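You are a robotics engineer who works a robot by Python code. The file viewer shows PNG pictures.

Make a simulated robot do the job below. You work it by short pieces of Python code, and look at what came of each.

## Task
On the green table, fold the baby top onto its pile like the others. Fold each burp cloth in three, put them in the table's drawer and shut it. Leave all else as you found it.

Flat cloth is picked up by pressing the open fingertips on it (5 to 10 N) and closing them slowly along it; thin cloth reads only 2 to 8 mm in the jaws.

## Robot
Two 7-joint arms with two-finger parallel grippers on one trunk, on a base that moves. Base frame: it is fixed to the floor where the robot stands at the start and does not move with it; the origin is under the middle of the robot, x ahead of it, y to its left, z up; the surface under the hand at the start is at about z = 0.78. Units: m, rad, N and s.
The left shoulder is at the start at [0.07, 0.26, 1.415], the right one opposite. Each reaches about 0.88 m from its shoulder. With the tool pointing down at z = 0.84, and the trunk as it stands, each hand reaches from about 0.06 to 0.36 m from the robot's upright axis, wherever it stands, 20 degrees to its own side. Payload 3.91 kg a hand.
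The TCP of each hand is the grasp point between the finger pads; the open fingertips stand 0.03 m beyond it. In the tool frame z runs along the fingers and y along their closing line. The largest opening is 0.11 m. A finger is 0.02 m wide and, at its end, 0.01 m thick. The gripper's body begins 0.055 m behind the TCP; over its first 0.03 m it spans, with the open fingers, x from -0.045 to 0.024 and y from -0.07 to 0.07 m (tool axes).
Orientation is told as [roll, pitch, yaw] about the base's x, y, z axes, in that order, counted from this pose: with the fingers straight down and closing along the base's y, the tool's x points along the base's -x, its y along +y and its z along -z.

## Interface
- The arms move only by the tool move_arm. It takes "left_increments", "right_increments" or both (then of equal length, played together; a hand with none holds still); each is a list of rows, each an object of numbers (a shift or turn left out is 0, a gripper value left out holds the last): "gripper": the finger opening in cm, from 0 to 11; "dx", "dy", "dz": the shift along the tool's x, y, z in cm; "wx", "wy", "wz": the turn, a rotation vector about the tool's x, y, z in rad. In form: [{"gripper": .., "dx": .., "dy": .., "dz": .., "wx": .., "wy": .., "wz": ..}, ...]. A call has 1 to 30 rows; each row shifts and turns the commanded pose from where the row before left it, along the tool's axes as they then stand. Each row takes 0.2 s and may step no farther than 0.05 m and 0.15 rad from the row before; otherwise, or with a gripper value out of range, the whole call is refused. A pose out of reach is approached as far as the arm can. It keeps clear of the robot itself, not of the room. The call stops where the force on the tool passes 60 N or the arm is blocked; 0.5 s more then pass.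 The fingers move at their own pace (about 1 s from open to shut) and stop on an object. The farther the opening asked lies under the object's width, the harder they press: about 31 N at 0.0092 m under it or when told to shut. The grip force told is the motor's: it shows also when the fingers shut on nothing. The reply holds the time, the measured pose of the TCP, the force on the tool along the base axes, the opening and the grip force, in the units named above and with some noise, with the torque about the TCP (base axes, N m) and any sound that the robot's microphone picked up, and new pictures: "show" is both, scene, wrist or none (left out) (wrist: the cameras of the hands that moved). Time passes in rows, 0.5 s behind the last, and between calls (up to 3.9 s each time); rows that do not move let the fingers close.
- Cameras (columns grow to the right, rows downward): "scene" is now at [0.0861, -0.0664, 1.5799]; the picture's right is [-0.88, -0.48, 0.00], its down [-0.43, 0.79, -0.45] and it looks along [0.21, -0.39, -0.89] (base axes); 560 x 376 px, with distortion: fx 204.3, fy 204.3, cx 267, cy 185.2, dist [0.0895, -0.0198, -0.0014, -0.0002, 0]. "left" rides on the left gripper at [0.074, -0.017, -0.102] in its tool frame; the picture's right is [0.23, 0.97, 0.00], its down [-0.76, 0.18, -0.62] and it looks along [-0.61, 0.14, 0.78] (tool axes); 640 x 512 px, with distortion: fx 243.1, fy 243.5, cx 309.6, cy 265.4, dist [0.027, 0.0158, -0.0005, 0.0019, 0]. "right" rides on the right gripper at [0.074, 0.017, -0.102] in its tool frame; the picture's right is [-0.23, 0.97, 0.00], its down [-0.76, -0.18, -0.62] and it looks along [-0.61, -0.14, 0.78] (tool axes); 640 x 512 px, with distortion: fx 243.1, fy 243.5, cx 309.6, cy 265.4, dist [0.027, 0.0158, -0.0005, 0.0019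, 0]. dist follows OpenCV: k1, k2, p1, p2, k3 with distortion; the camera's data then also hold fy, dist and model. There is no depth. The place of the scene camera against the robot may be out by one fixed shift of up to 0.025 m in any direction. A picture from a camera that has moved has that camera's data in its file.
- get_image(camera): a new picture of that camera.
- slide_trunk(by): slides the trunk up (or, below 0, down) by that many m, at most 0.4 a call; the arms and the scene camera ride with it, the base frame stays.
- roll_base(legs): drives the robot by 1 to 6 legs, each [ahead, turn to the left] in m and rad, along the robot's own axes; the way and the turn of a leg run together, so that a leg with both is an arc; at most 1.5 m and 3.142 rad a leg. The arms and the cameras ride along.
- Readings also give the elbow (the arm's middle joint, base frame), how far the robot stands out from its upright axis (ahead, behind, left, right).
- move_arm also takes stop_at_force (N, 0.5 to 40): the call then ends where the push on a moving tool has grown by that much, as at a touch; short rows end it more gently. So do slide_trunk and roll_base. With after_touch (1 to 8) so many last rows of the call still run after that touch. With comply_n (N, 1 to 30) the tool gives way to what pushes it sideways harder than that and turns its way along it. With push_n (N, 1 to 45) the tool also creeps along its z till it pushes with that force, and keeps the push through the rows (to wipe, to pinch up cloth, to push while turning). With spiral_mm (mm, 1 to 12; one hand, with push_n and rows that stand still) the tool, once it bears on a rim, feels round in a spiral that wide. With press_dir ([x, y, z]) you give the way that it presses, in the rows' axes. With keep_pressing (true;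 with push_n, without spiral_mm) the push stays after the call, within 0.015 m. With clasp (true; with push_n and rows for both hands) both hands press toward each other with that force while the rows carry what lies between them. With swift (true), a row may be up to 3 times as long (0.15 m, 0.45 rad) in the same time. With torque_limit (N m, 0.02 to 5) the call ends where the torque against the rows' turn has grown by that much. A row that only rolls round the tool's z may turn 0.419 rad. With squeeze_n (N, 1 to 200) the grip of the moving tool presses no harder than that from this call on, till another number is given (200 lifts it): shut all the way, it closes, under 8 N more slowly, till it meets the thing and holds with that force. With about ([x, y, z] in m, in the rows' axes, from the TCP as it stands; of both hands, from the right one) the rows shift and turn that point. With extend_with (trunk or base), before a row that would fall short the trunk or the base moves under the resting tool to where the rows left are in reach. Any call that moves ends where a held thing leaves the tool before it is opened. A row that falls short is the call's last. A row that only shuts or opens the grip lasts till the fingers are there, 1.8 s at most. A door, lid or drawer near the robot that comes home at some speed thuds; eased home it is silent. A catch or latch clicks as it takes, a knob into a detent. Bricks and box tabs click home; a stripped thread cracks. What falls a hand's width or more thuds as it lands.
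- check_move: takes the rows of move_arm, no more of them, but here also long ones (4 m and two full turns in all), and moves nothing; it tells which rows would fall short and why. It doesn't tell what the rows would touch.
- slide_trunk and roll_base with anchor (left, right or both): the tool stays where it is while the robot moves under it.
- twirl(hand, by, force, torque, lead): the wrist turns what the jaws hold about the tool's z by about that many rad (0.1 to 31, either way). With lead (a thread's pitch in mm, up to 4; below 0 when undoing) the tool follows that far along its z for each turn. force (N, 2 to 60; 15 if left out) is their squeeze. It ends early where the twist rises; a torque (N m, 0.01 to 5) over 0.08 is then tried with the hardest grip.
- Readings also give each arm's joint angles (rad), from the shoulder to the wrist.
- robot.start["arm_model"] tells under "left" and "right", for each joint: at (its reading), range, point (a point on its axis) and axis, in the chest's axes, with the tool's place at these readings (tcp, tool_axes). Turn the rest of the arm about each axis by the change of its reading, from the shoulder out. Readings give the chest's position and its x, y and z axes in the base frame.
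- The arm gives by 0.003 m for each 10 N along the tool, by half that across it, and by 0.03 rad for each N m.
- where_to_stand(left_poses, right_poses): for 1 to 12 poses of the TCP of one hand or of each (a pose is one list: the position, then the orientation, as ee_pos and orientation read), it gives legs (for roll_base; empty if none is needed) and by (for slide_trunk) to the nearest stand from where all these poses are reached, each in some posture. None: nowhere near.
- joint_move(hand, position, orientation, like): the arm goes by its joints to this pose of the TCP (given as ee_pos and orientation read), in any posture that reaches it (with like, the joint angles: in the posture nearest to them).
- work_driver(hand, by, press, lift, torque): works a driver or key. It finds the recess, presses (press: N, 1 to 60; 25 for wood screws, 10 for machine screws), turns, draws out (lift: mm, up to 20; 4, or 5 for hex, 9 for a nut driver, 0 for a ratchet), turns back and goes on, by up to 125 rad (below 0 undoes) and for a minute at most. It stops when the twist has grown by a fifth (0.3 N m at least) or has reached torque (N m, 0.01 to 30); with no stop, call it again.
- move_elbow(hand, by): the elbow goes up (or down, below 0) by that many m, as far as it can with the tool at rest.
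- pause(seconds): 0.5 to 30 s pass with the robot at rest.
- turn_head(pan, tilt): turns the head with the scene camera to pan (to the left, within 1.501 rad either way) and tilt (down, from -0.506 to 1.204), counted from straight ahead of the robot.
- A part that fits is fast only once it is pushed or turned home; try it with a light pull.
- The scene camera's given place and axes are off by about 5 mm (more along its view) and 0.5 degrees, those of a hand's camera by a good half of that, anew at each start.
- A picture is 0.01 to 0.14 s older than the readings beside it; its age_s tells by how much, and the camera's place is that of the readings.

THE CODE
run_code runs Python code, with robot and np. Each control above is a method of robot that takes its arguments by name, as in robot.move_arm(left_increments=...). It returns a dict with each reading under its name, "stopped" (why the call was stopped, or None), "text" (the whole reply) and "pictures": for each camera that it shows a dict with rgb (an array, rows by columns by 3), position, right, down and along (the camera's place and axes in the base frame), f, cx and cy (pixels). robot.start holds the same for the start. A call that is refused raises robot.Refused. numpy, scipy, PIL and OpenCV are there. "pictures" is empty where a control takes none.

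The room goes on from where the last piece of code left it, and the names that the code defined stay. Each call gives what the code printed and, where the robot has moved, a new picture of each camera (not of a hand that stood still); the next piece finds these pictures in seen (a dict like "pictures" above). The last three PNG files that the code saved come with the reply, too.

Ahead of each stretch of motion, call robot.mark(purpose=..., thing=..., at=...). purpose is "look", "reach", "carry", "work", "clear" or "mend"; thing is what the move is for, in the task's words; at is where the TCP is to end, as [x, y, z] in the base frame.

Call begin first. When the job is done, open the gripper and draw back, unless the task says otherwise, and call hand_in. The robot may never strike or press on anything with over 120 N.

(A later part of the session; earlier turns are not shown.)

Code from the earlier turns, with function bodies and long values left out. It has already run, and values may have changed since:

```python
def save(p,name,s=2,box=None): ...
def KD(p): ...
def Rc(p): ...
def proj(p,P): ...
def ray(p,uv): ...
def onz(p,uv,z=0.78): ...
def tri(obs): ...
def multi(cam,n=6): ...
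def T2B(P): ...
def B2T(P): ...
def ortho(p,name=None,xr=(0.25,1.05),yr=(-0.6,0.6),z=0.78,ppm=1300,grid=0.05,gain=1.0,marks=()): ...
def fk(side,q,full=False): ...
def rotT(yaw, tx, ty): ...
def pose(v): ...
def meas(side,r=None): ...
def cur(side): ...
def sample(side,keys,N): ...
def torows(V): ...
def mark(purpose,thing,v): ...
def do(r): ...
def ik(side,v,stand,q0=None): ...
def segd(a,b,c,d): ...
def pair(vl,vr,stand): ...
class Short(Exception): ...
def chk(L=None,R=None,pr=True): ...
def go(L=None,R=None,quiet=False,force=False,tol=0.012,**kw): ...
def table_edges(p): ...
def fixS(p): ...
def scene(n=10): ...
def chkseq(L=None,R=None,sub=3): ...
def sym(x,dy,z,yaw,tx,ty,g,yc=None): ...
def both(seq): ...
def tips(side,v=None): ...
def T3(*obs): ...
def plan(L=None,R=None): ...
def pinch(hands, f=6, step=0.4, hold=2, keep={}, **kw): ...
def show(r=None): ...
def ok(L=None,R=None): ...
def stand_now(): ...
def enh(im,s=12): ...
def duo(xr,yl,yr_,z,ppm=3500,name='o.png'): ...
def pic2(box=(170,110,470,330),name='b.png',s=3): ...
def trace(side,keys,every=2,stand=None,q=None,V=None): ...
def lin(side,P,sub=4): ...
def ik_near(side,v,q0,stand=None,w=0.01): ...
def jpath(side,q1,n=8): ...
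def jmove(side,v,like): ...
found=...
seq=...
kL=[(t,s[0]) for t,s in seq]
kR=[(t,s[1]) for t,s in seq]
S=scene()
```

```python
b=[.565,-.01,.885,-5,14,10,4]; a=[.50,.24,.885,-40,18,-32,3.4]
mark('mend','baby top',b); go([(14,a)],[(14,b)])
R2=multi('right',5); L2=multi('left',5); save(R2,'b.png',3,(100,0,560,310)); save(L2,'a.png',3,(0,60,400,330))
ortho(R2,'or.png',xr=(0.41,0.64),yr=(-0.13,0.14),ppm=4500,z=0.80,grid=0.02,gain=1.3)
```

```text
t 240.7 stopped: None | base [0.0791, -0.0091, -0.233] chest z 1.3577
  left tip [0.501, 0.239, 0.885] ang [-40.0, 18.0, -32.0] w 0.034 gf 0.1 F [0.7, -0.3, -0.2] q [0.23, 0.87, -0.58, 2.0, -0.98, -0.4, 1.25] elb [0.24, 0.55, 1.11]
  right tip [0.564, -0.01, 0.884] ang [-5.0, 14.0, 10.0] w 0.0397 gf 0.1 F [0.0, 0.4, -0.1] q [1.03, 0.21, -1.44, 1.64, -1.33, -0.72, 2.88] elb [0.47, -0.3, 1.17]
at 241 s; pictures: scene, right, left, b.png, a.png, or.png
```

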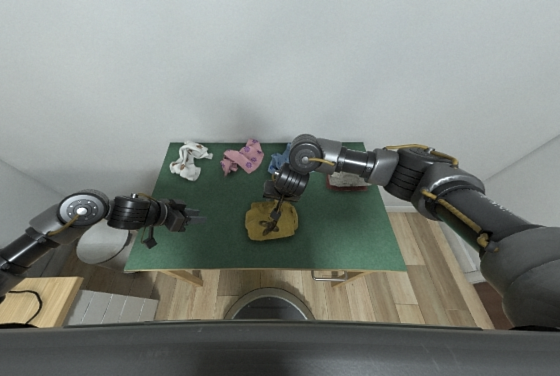

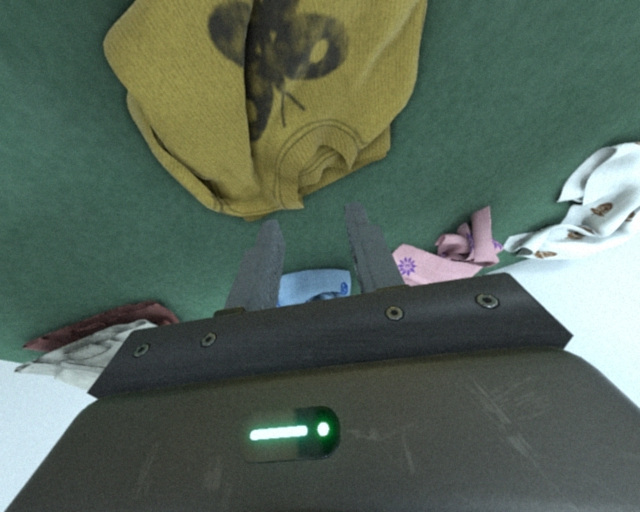

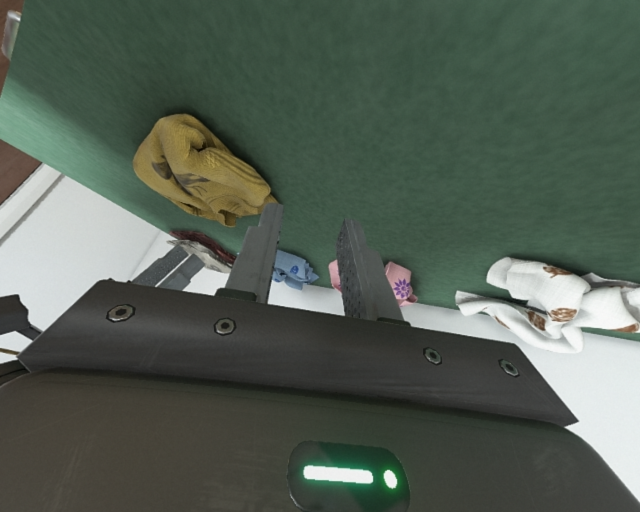

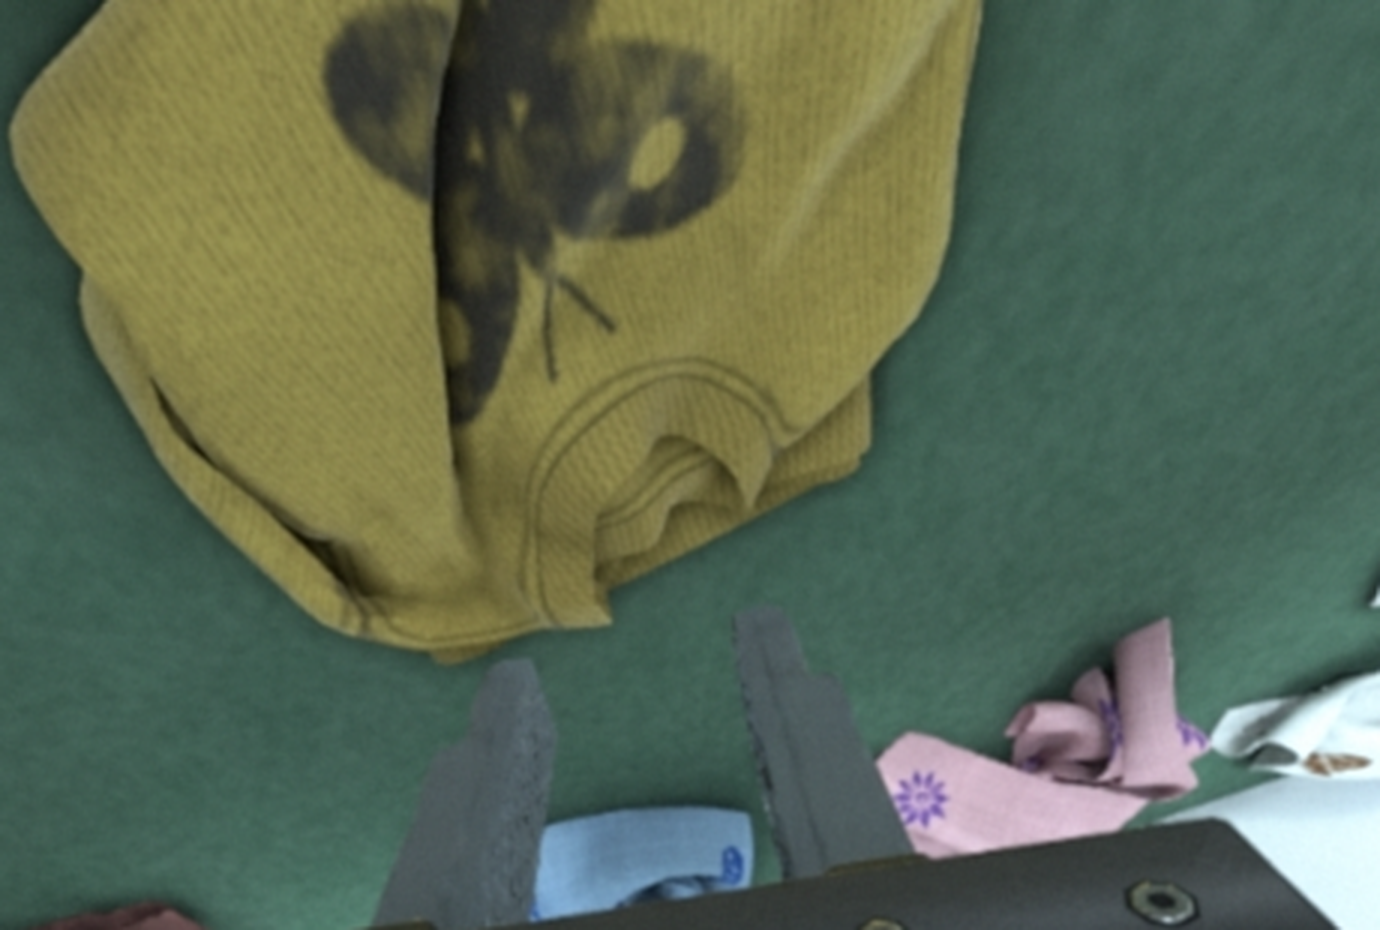

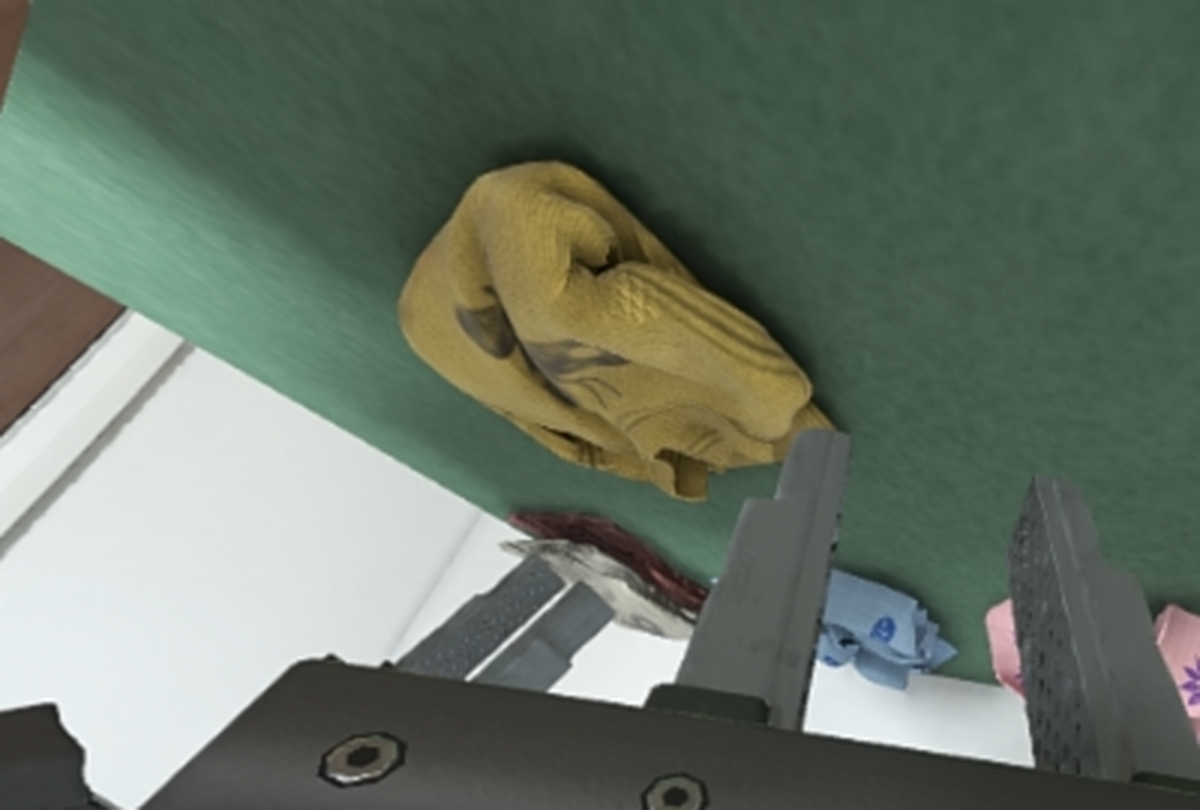

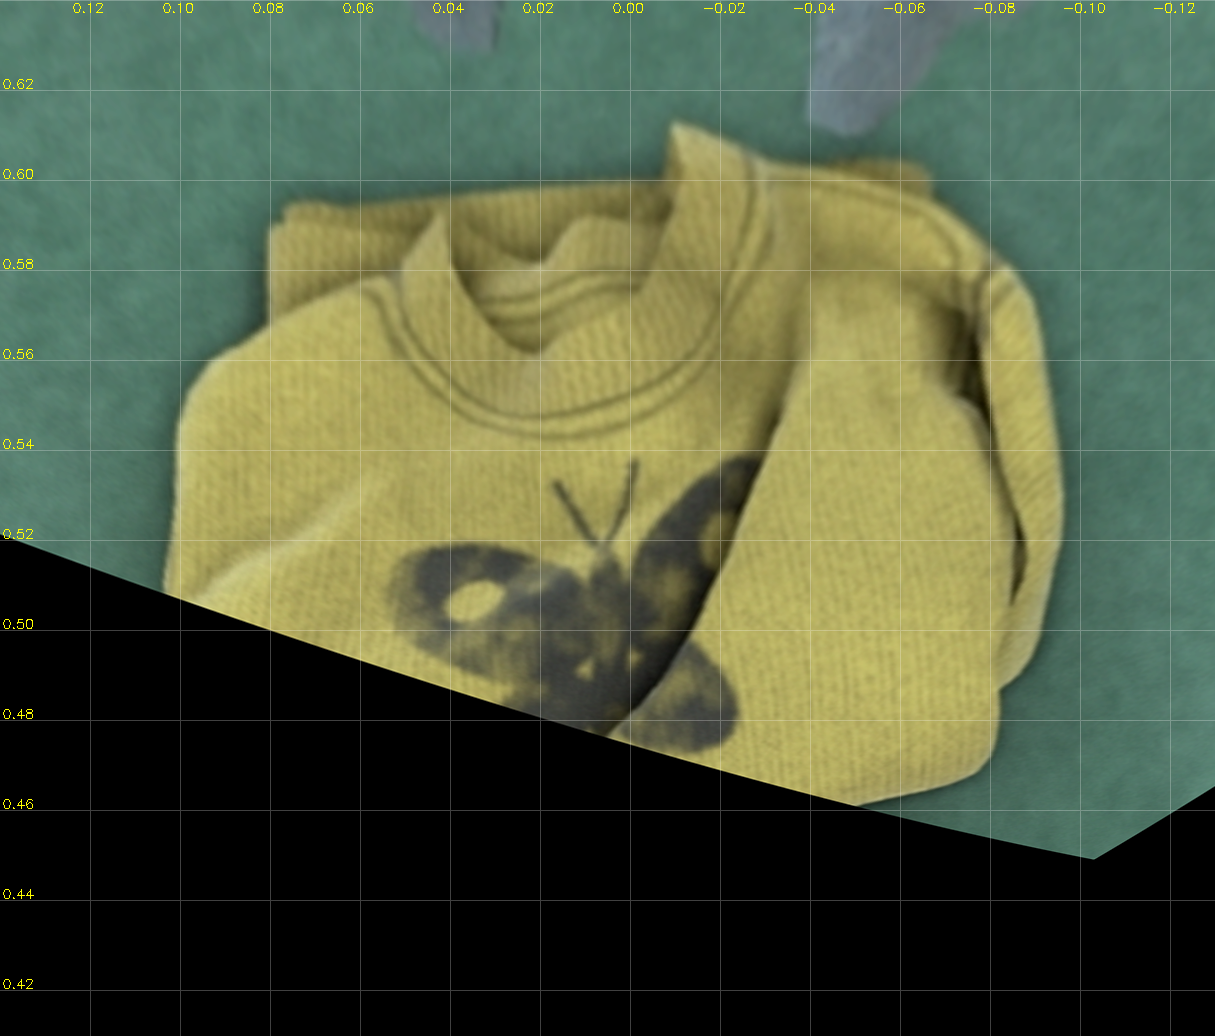

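```python
b0=[.527,.004,.835,4,0,0,10]; b1=[.527,.004,.797,4,0,0,10]
chkseq(None,[b0,b1,[.50,.006,.795,63,0,0],[.47,.008,.795,122,0,0],[.448,.01,.795,180,0,0]],sub=5)
mark('mend','baby top',b1); go(None,[(6,b0),(10,b1)],stop_at_force=4)
```

```text
CHECK: every row is in reach
t 245.2 stopped: None | base [0.0791, -0.0091, -0.233] chest z 1.3574
  left tip [0.501, 0.24, 0.884] ang [-40.0, 18.0, -32.0] w 0.034 gf 0.0 F [0.8, -0.1, -0.2] q [0.23, 0.87, -0.58, 2.0, -0.99, -0.4, 1.25] elb [0.24, 0.55, 1.11]
  right tip [0.528, 0.004, 0.797] ang [4.0, 0.0, -0.0] w 0.0997 gf 0.1 F [-0.0, 0.5, 0.6] q [1.07, -0.03, -1.75, 1.2, -1.23, -0.4, 2.71] elb [0.48, -0.21, 1.17]
at 245 s; pictures: scene, right
```

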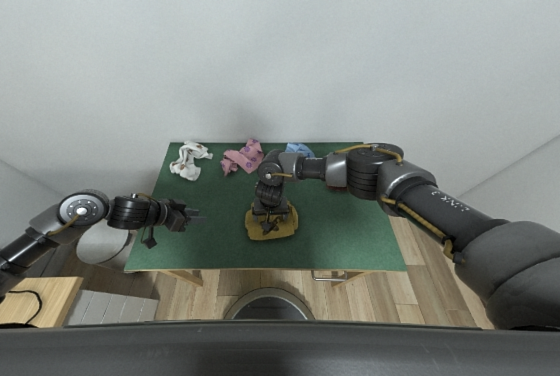

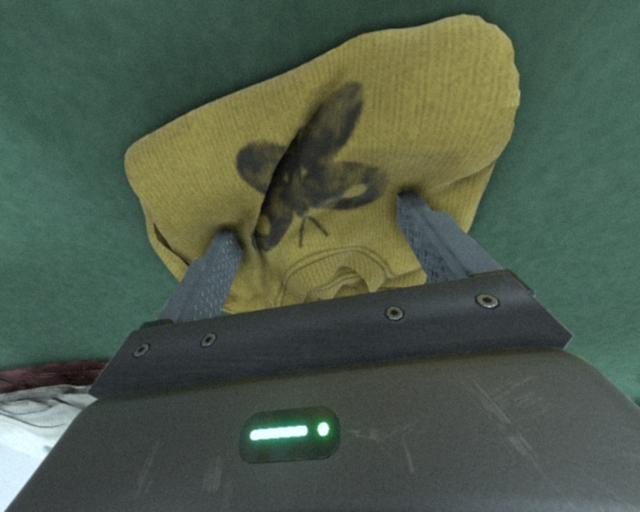

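```python
b2=[.448,.01,.797,180,0,0,10]
mark('work','baby top',b2)
go(None,[(2,b1),(6,[.518,.005,.797,26]),(22,[.455,.009,.797,160]),(26,b2)],push_n=3)
R2=multi('right',5); save(R2,'b.png',2.5,(60,0,600,330))
S=scene(); ortho(S,'o.png',xr=(0.3,0.70),yr=(-0.2,0.2),ppm=2500,gain=1.3,z=0.80,grid=0.025)
```

```text
t 251.9 stopped: None | base [0.0791, -0.0091, -0.233] chest z 1.3574
  left tip [0.501, 0.24, 0.884] ang [-40.0, 18.0, -32.0] w 0.034 gf 0.0 F [0.9, -0.2, -0.3] q [0.23, 0.87, -0.58, 2.0, -0.99, -0.4, 1.25] elb [0.24, 0.55, 1.11]
  right tip [0.447, 0.01, 0.79] ang [180.0, -0.0, 0.0] w 0.0997 gf 0.0 F [-0.2, 0.1, 2.2] q [1.3, -0.18, -2.33, 1.53, -0.86, -0.24, 0.16] elb [0.5, -0.16, 1.24]
at 252 s; pictures: scene, right, b.png, o.png
```

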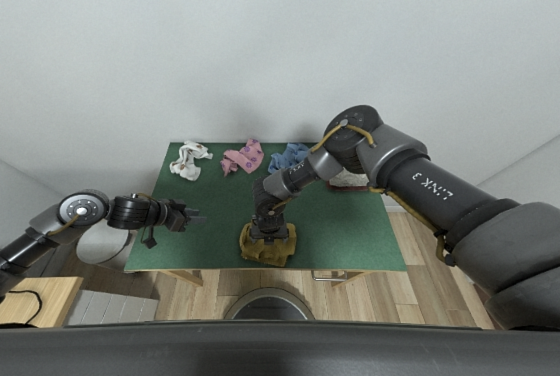

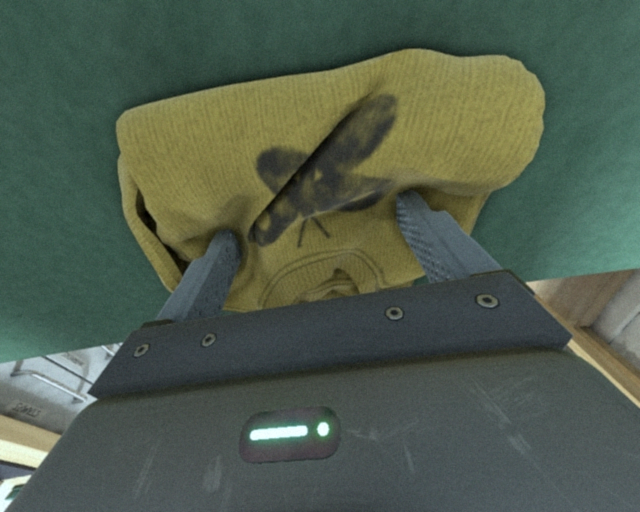

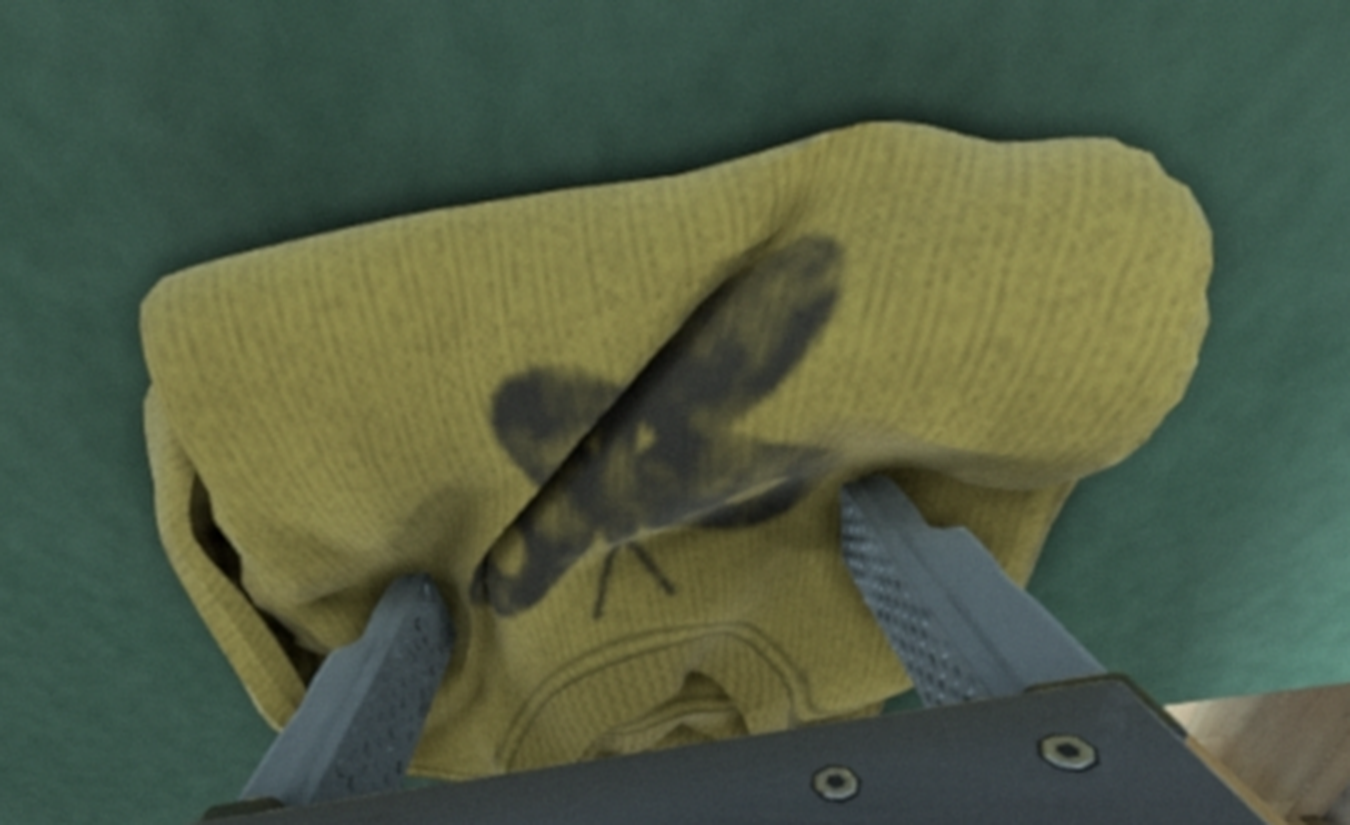

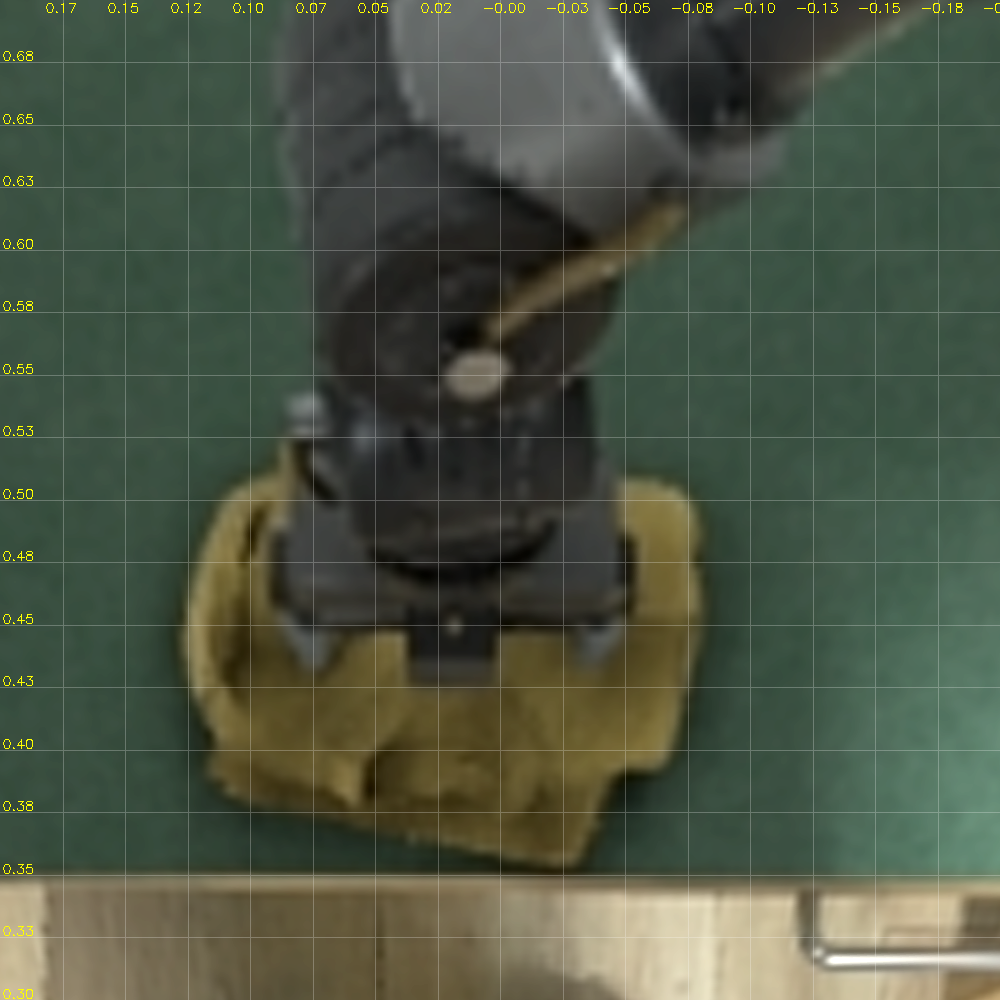

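```python
show()
S=scene(); save(S,'s.png',2)
ortho(S,'o.png',xr=(0.28,0.98),yr=(-0.47,0.52),ppm=1400,gain=1.1)
pic2(box=(60,40,580,460),name='b.png',s=1.6)
```

```text
t 251.9 stopped: None | base [0.0791, -0.0091, -0.233] chest z 1.3574
  left tip [0.501, 0.24, 0.884] ang [-40.0, 18.0, -32.0] w 0.034 gf 0.0 F [0.9, -0.2, -0.3] q [0.23, 0.87, -0.58, 2.0, -0.99, -0.4, 1.25] elb [0.24, 0.55, 1.11]
  right tip [0.447, 0.01, 0.79] ang [180.0, -0.0, 0.0] w 0.0997 gf 0.0 F [-0.2, 0.1, 2.2] q [1.3, -0.18, -2.33, 1.53, -0.86, -0.24, 0.16] elb [0.5, -0.16, 1.24]
at 252 s; pictures: s.png, o.png, b.png
```

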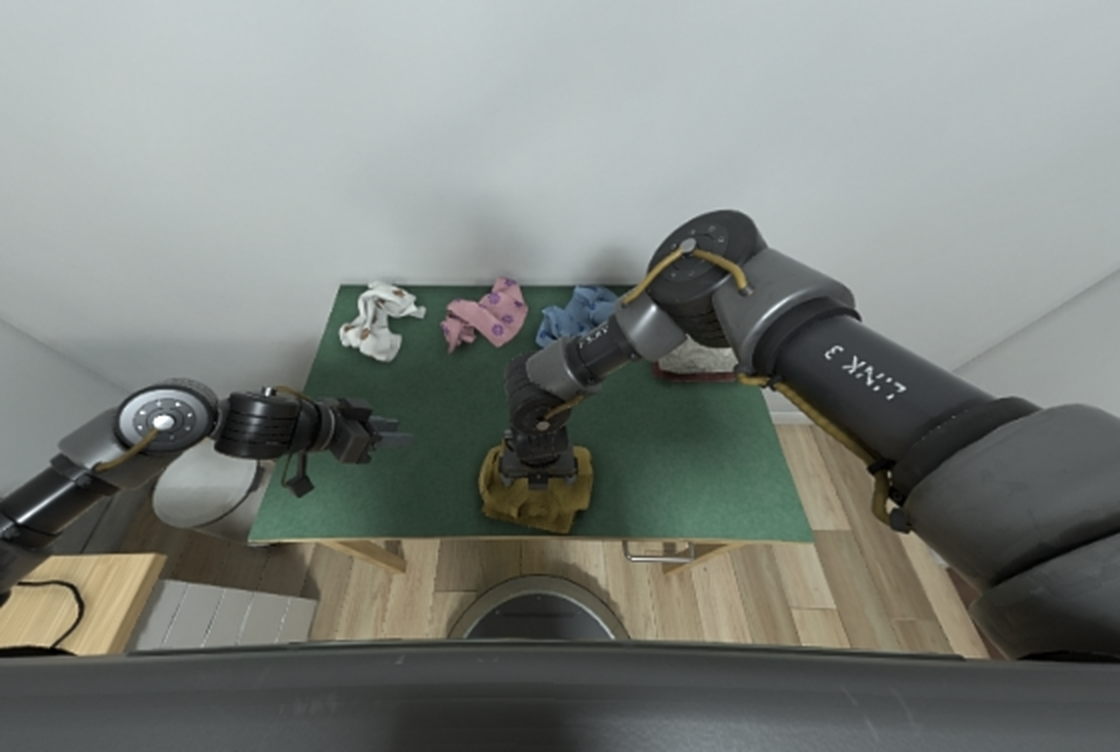

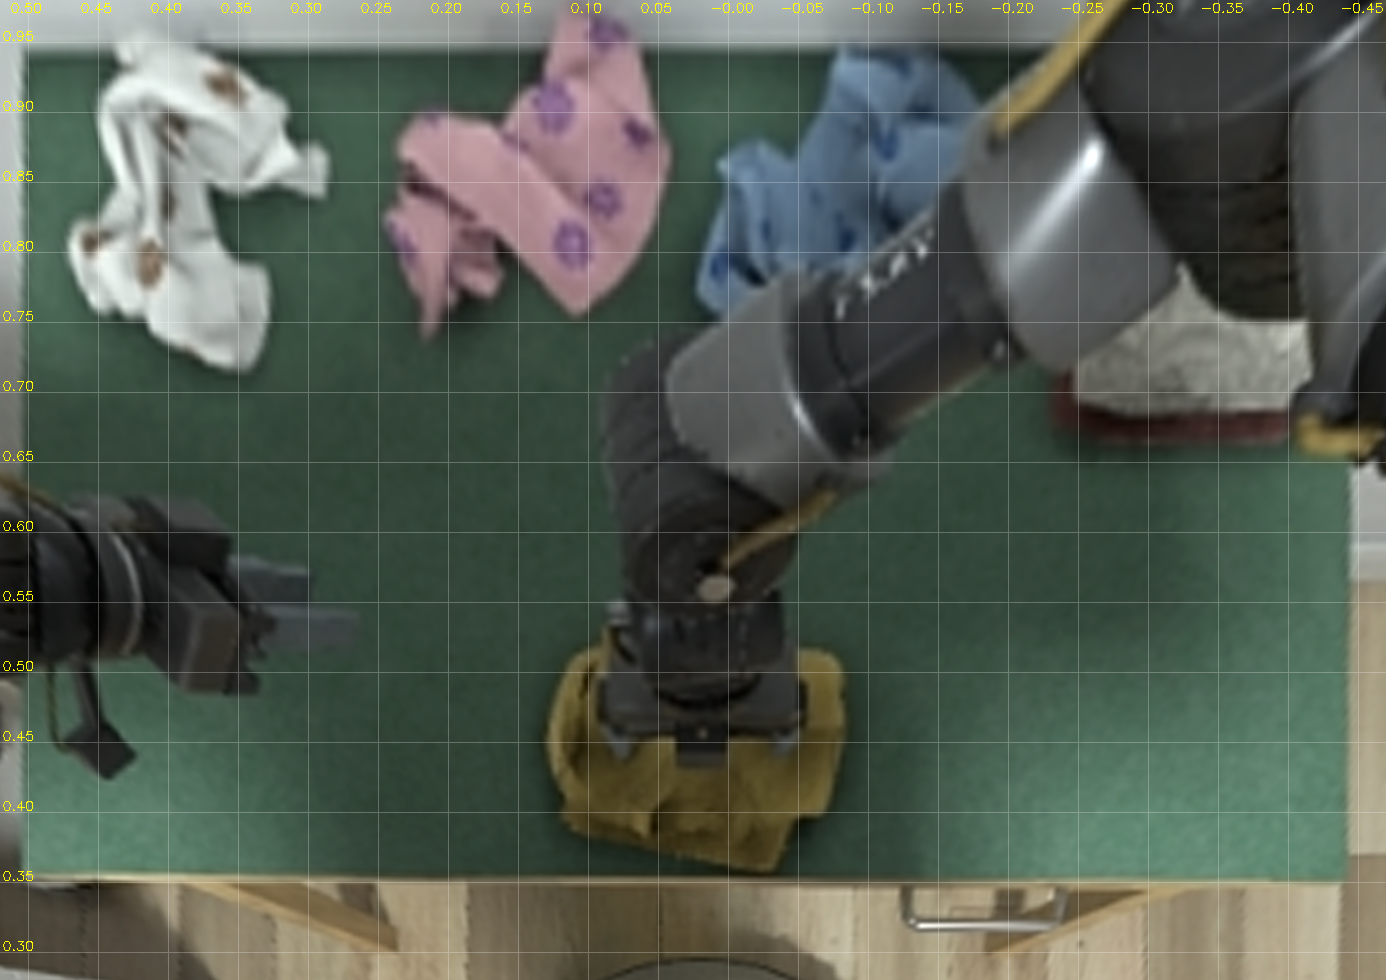

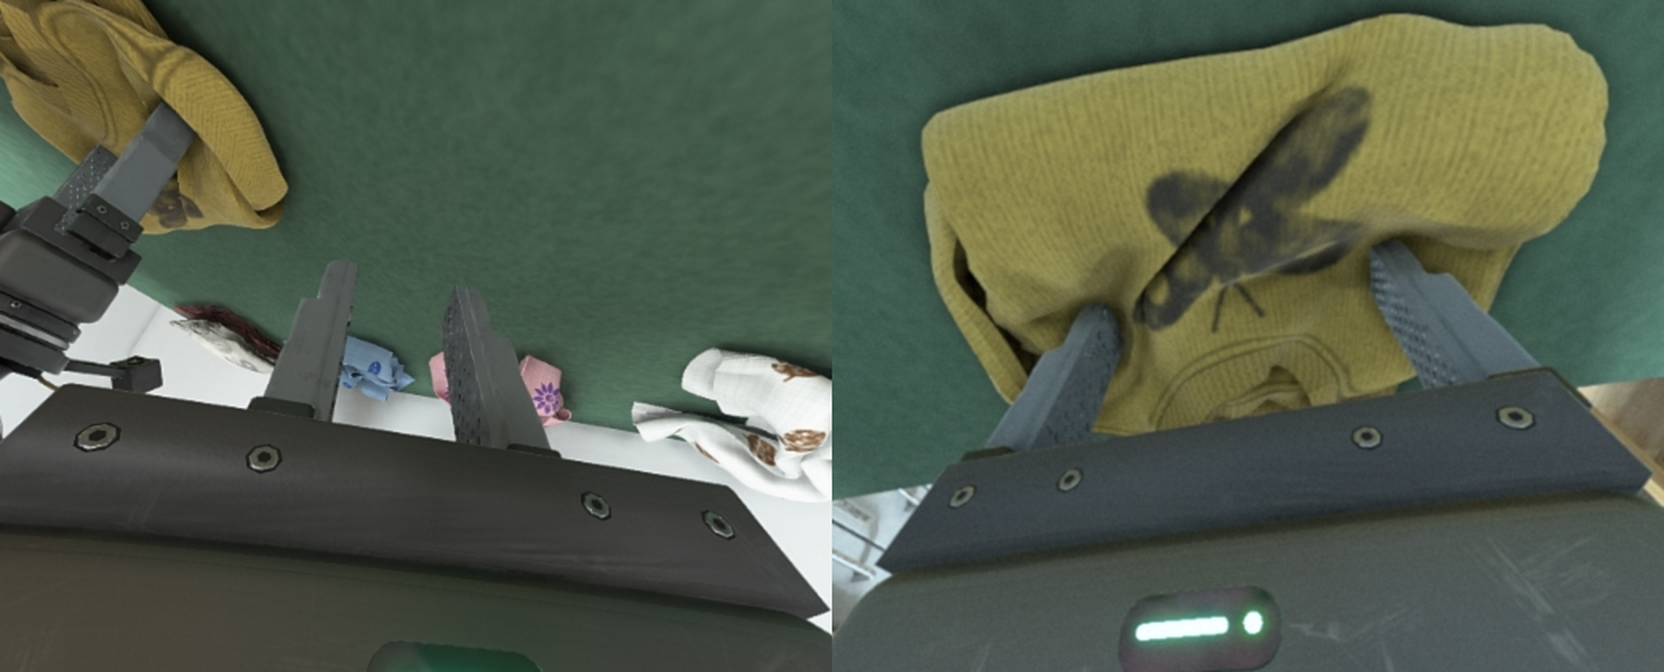

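```python
R1=multi('right',4); L1=multi('left',4)
ortho(R1,'o.png',xr=(0.33,0.56),yr=(-0.12,0.16),z=0.80,ppm=4000,grid=0.02,marks=tips('right'),gain=1.2)
save(L1,'l.png',3,box=(0,0,330,260))
ortho(scene(14),'s.png',xr=(0.33,0.56),yr=(-0.12,0.16),z=0.795,ppm=3500,grid=0.02,gain=1.5)
```

```text
at 252 s; pictures: o.png, l.png, s.png
```

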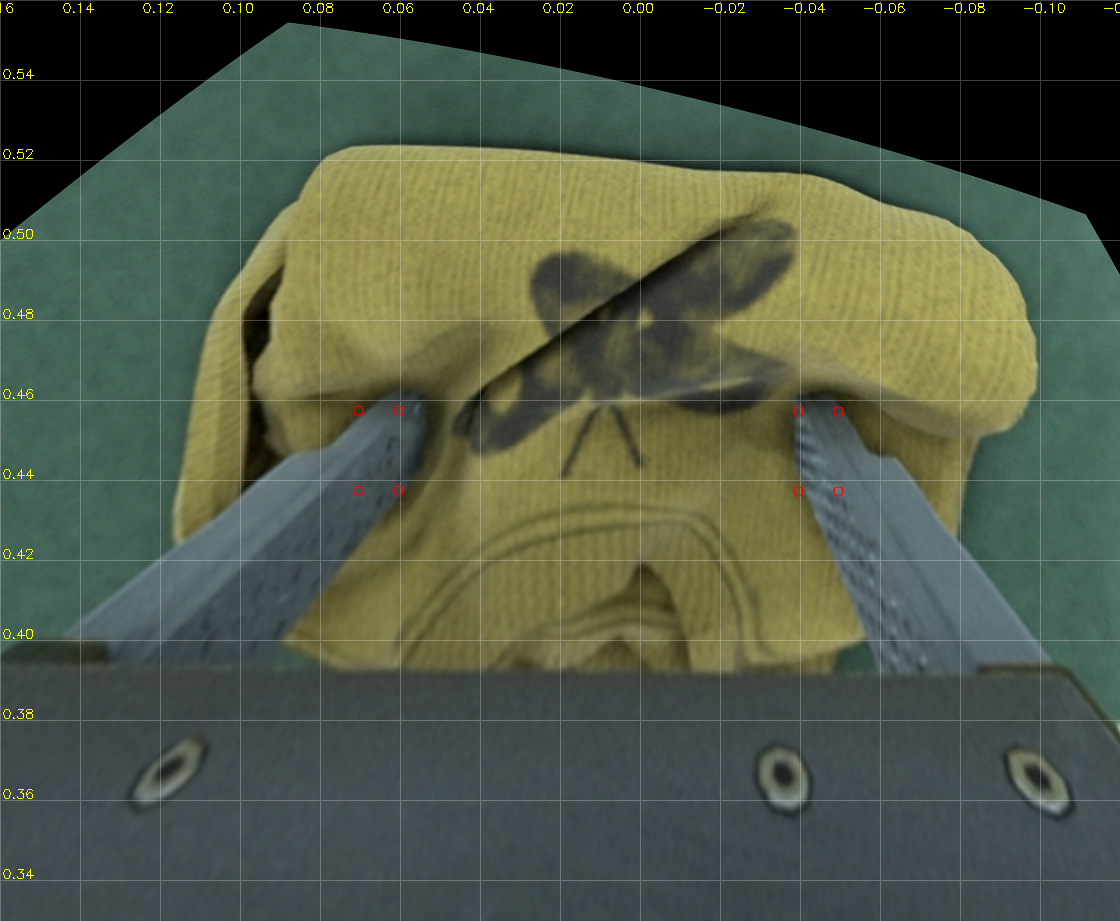

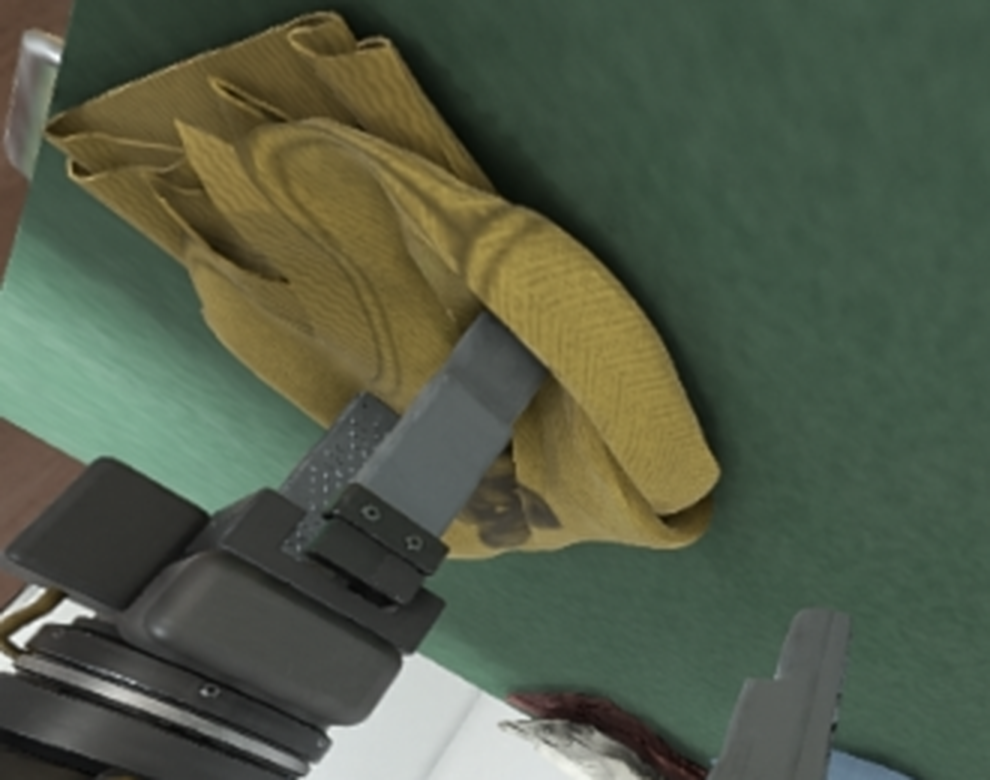

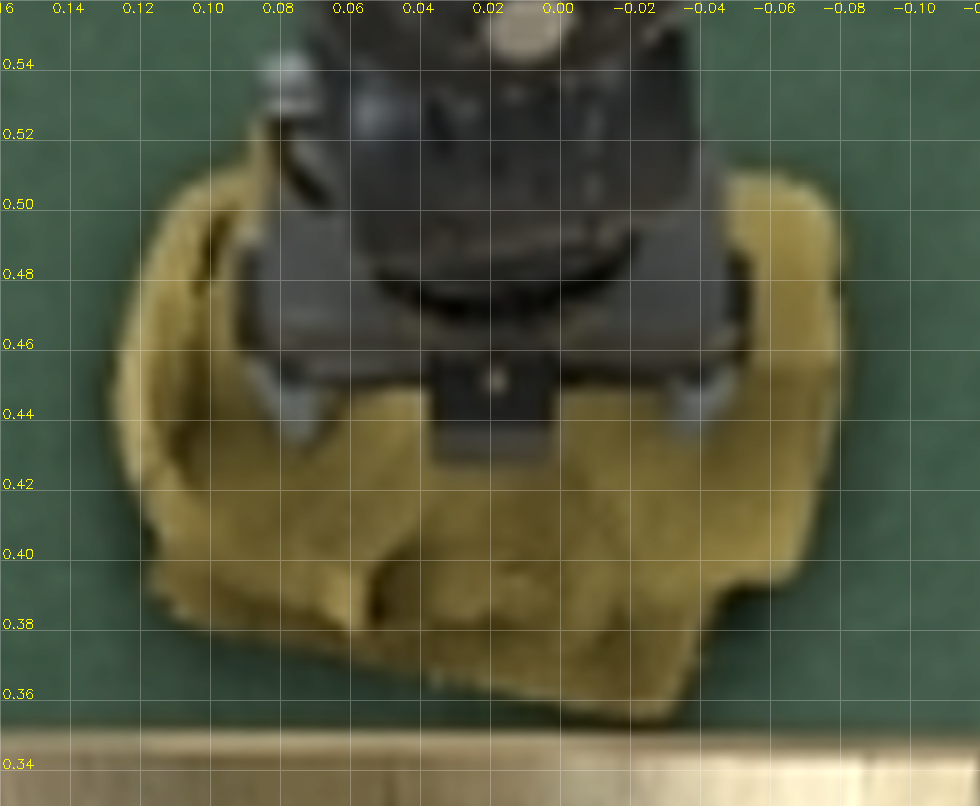

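```python
v=[0.438,0.008,0.790,190,0,0,10]
mark('work','baby top',v)
go(R=[(4,v)],push_n=3)
S=scene(14)
ortho(S,'s.png',xr=(0.32,0.56),yr=(-0.12,0.16),z=0.795,ppm=3500,grid=0.02,gain=1.5)
L1=multi('left',4); save(L1,'l.png',3,box=(0,0,330,260))
st=stand_now()
for ty in (10,15,20):
    pair([0.39,0.085,0.80,-90,0,-ty,4],[0.39,-0.045,0.79,90,0,ty,4],st)
    pair([0.55,0.085,0.95,-90,0,-ty,4],[0.55,-0.045,0.95,90,0,ty,4],st)
    pair([0.68,0.085,0.80,-90,-25,-ty,4],[0.68,-0.045,0.80,90,-25,ty,4],st)
```

```text
t 253.4 stopped: None | base [0.0791, -0.0091, -0.233] chest z 1.3574
  left tip [0.501, 0.24, 0.884] ang [-40.0, 18.0, -32.0] w 0.034 gf 0.0 F [0.7, -0.5, -0.5] q [0.23, 0.87, -0.58, 2.0, -0.99, -0.4, 1.25] elb [0.24, 0.55, 1.11]
  right tip [0.438, 0.009, 0.789] ang [190.0, 0.0, 0.0] w 0.0997 gf 0.1 F [0.3, 0.2, 2.8] q [1.32, -0.2, -2.36, 1.57, -0.83, -0.25, 0.02] elb [0.5, -0.15, 1.24]
err 0.000 0.000 gap 0.14 [-0.19 -0.05 -0.46  1.94  0.19 -1.72 -1.32] [-0.21 -0.13 -0.34  1.89 -0.23 -1.68 -1.04] elb [0.1  0.24 0.98] [ 0.1  -0.19  0.99]
err 0.034 0.031 gap 0.13 [ 0.22 -0.23 -0.23  1.88  0.   -1.96 -1.3 ] [ 0.23 -0.24 -0.27  1.85 -0.   -1.96 -1.25] elb [0.26 0.18 1.01] [ 0.26 -0.15  1.01]
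err 0.033 0.036 gap 0.15 [ 0.96 -0.22  0.13  0.18 -0.   -1.44 -1.42] [ 0.96 -0.24  0.13  0.18 -0.   -1.42 -1.39] elb [0.47 0.19 1.17] [ 0.47 -0.16  1.17]
err 0.000 0.000 gap 0.15 [-0.24 -0.15 -0.32  1.95  0.26 -1.7  -1.55] [-0.26 -0.23 -0.2   1.9  -0.18 -1.65 -1.26] elb [0.09 0.2  0.99] [ 0.08 -0.16  1.  ]
err 0.031 0.027 gap 0.14 [ 0.2  -0.29 -0.13  1.89  0.   -1.96 -1.39] [ 0.21 -0.3  -0.17  1.86 -0.   -1.96 -1.34] elb [0.25 0.16 1.01] [ 0.25 -0.13  1.01]
err 0.032 0.034 gap 0.15 [ 0.95 -0.2   0.22  0.18 -0.   -1.43 -1.48] [ 0.95 -0.22  0.21  0.18 -0.   -1.42 -1.45] elb [0.47 0.2  1.17] [ 0.47 -0.17  1.17]
err 0.000 0.000 gap 0.15 [-0.27 -0.27 -0.18  1.95  0.33 -1.7  -1.8 ] [-0.28 -0.35 -0.06  1.9  -0.08 -1.64 -1.53] elb [0.08 0.16 1.  ] [ 0.08 -0.12  1.01]
err 0.029 0.025 gap 0.14 [ 0.19 -0.35 -0.03  1.9   0.02 -1.96 -1.49] [ 0.2  -0.35 -0.09  1.87  0.04 -1.96 -1.45] elb [0.25 0.14 1.02] [ 0.25 -0.12  1.02]
err 0.031 0.033 gap 0.16 [ 0.95 -0.18  0.31  0.18 -0.   -1.43 -1.53] [ 0.95 -0.21  0.3   0.18 -0.   -1.41 -1.5 ] elb [0.47 0.21 1.16] [ 0.47 -0.18  1.16]
at 253 s; pictures: scene, right, s.png, l.png
```

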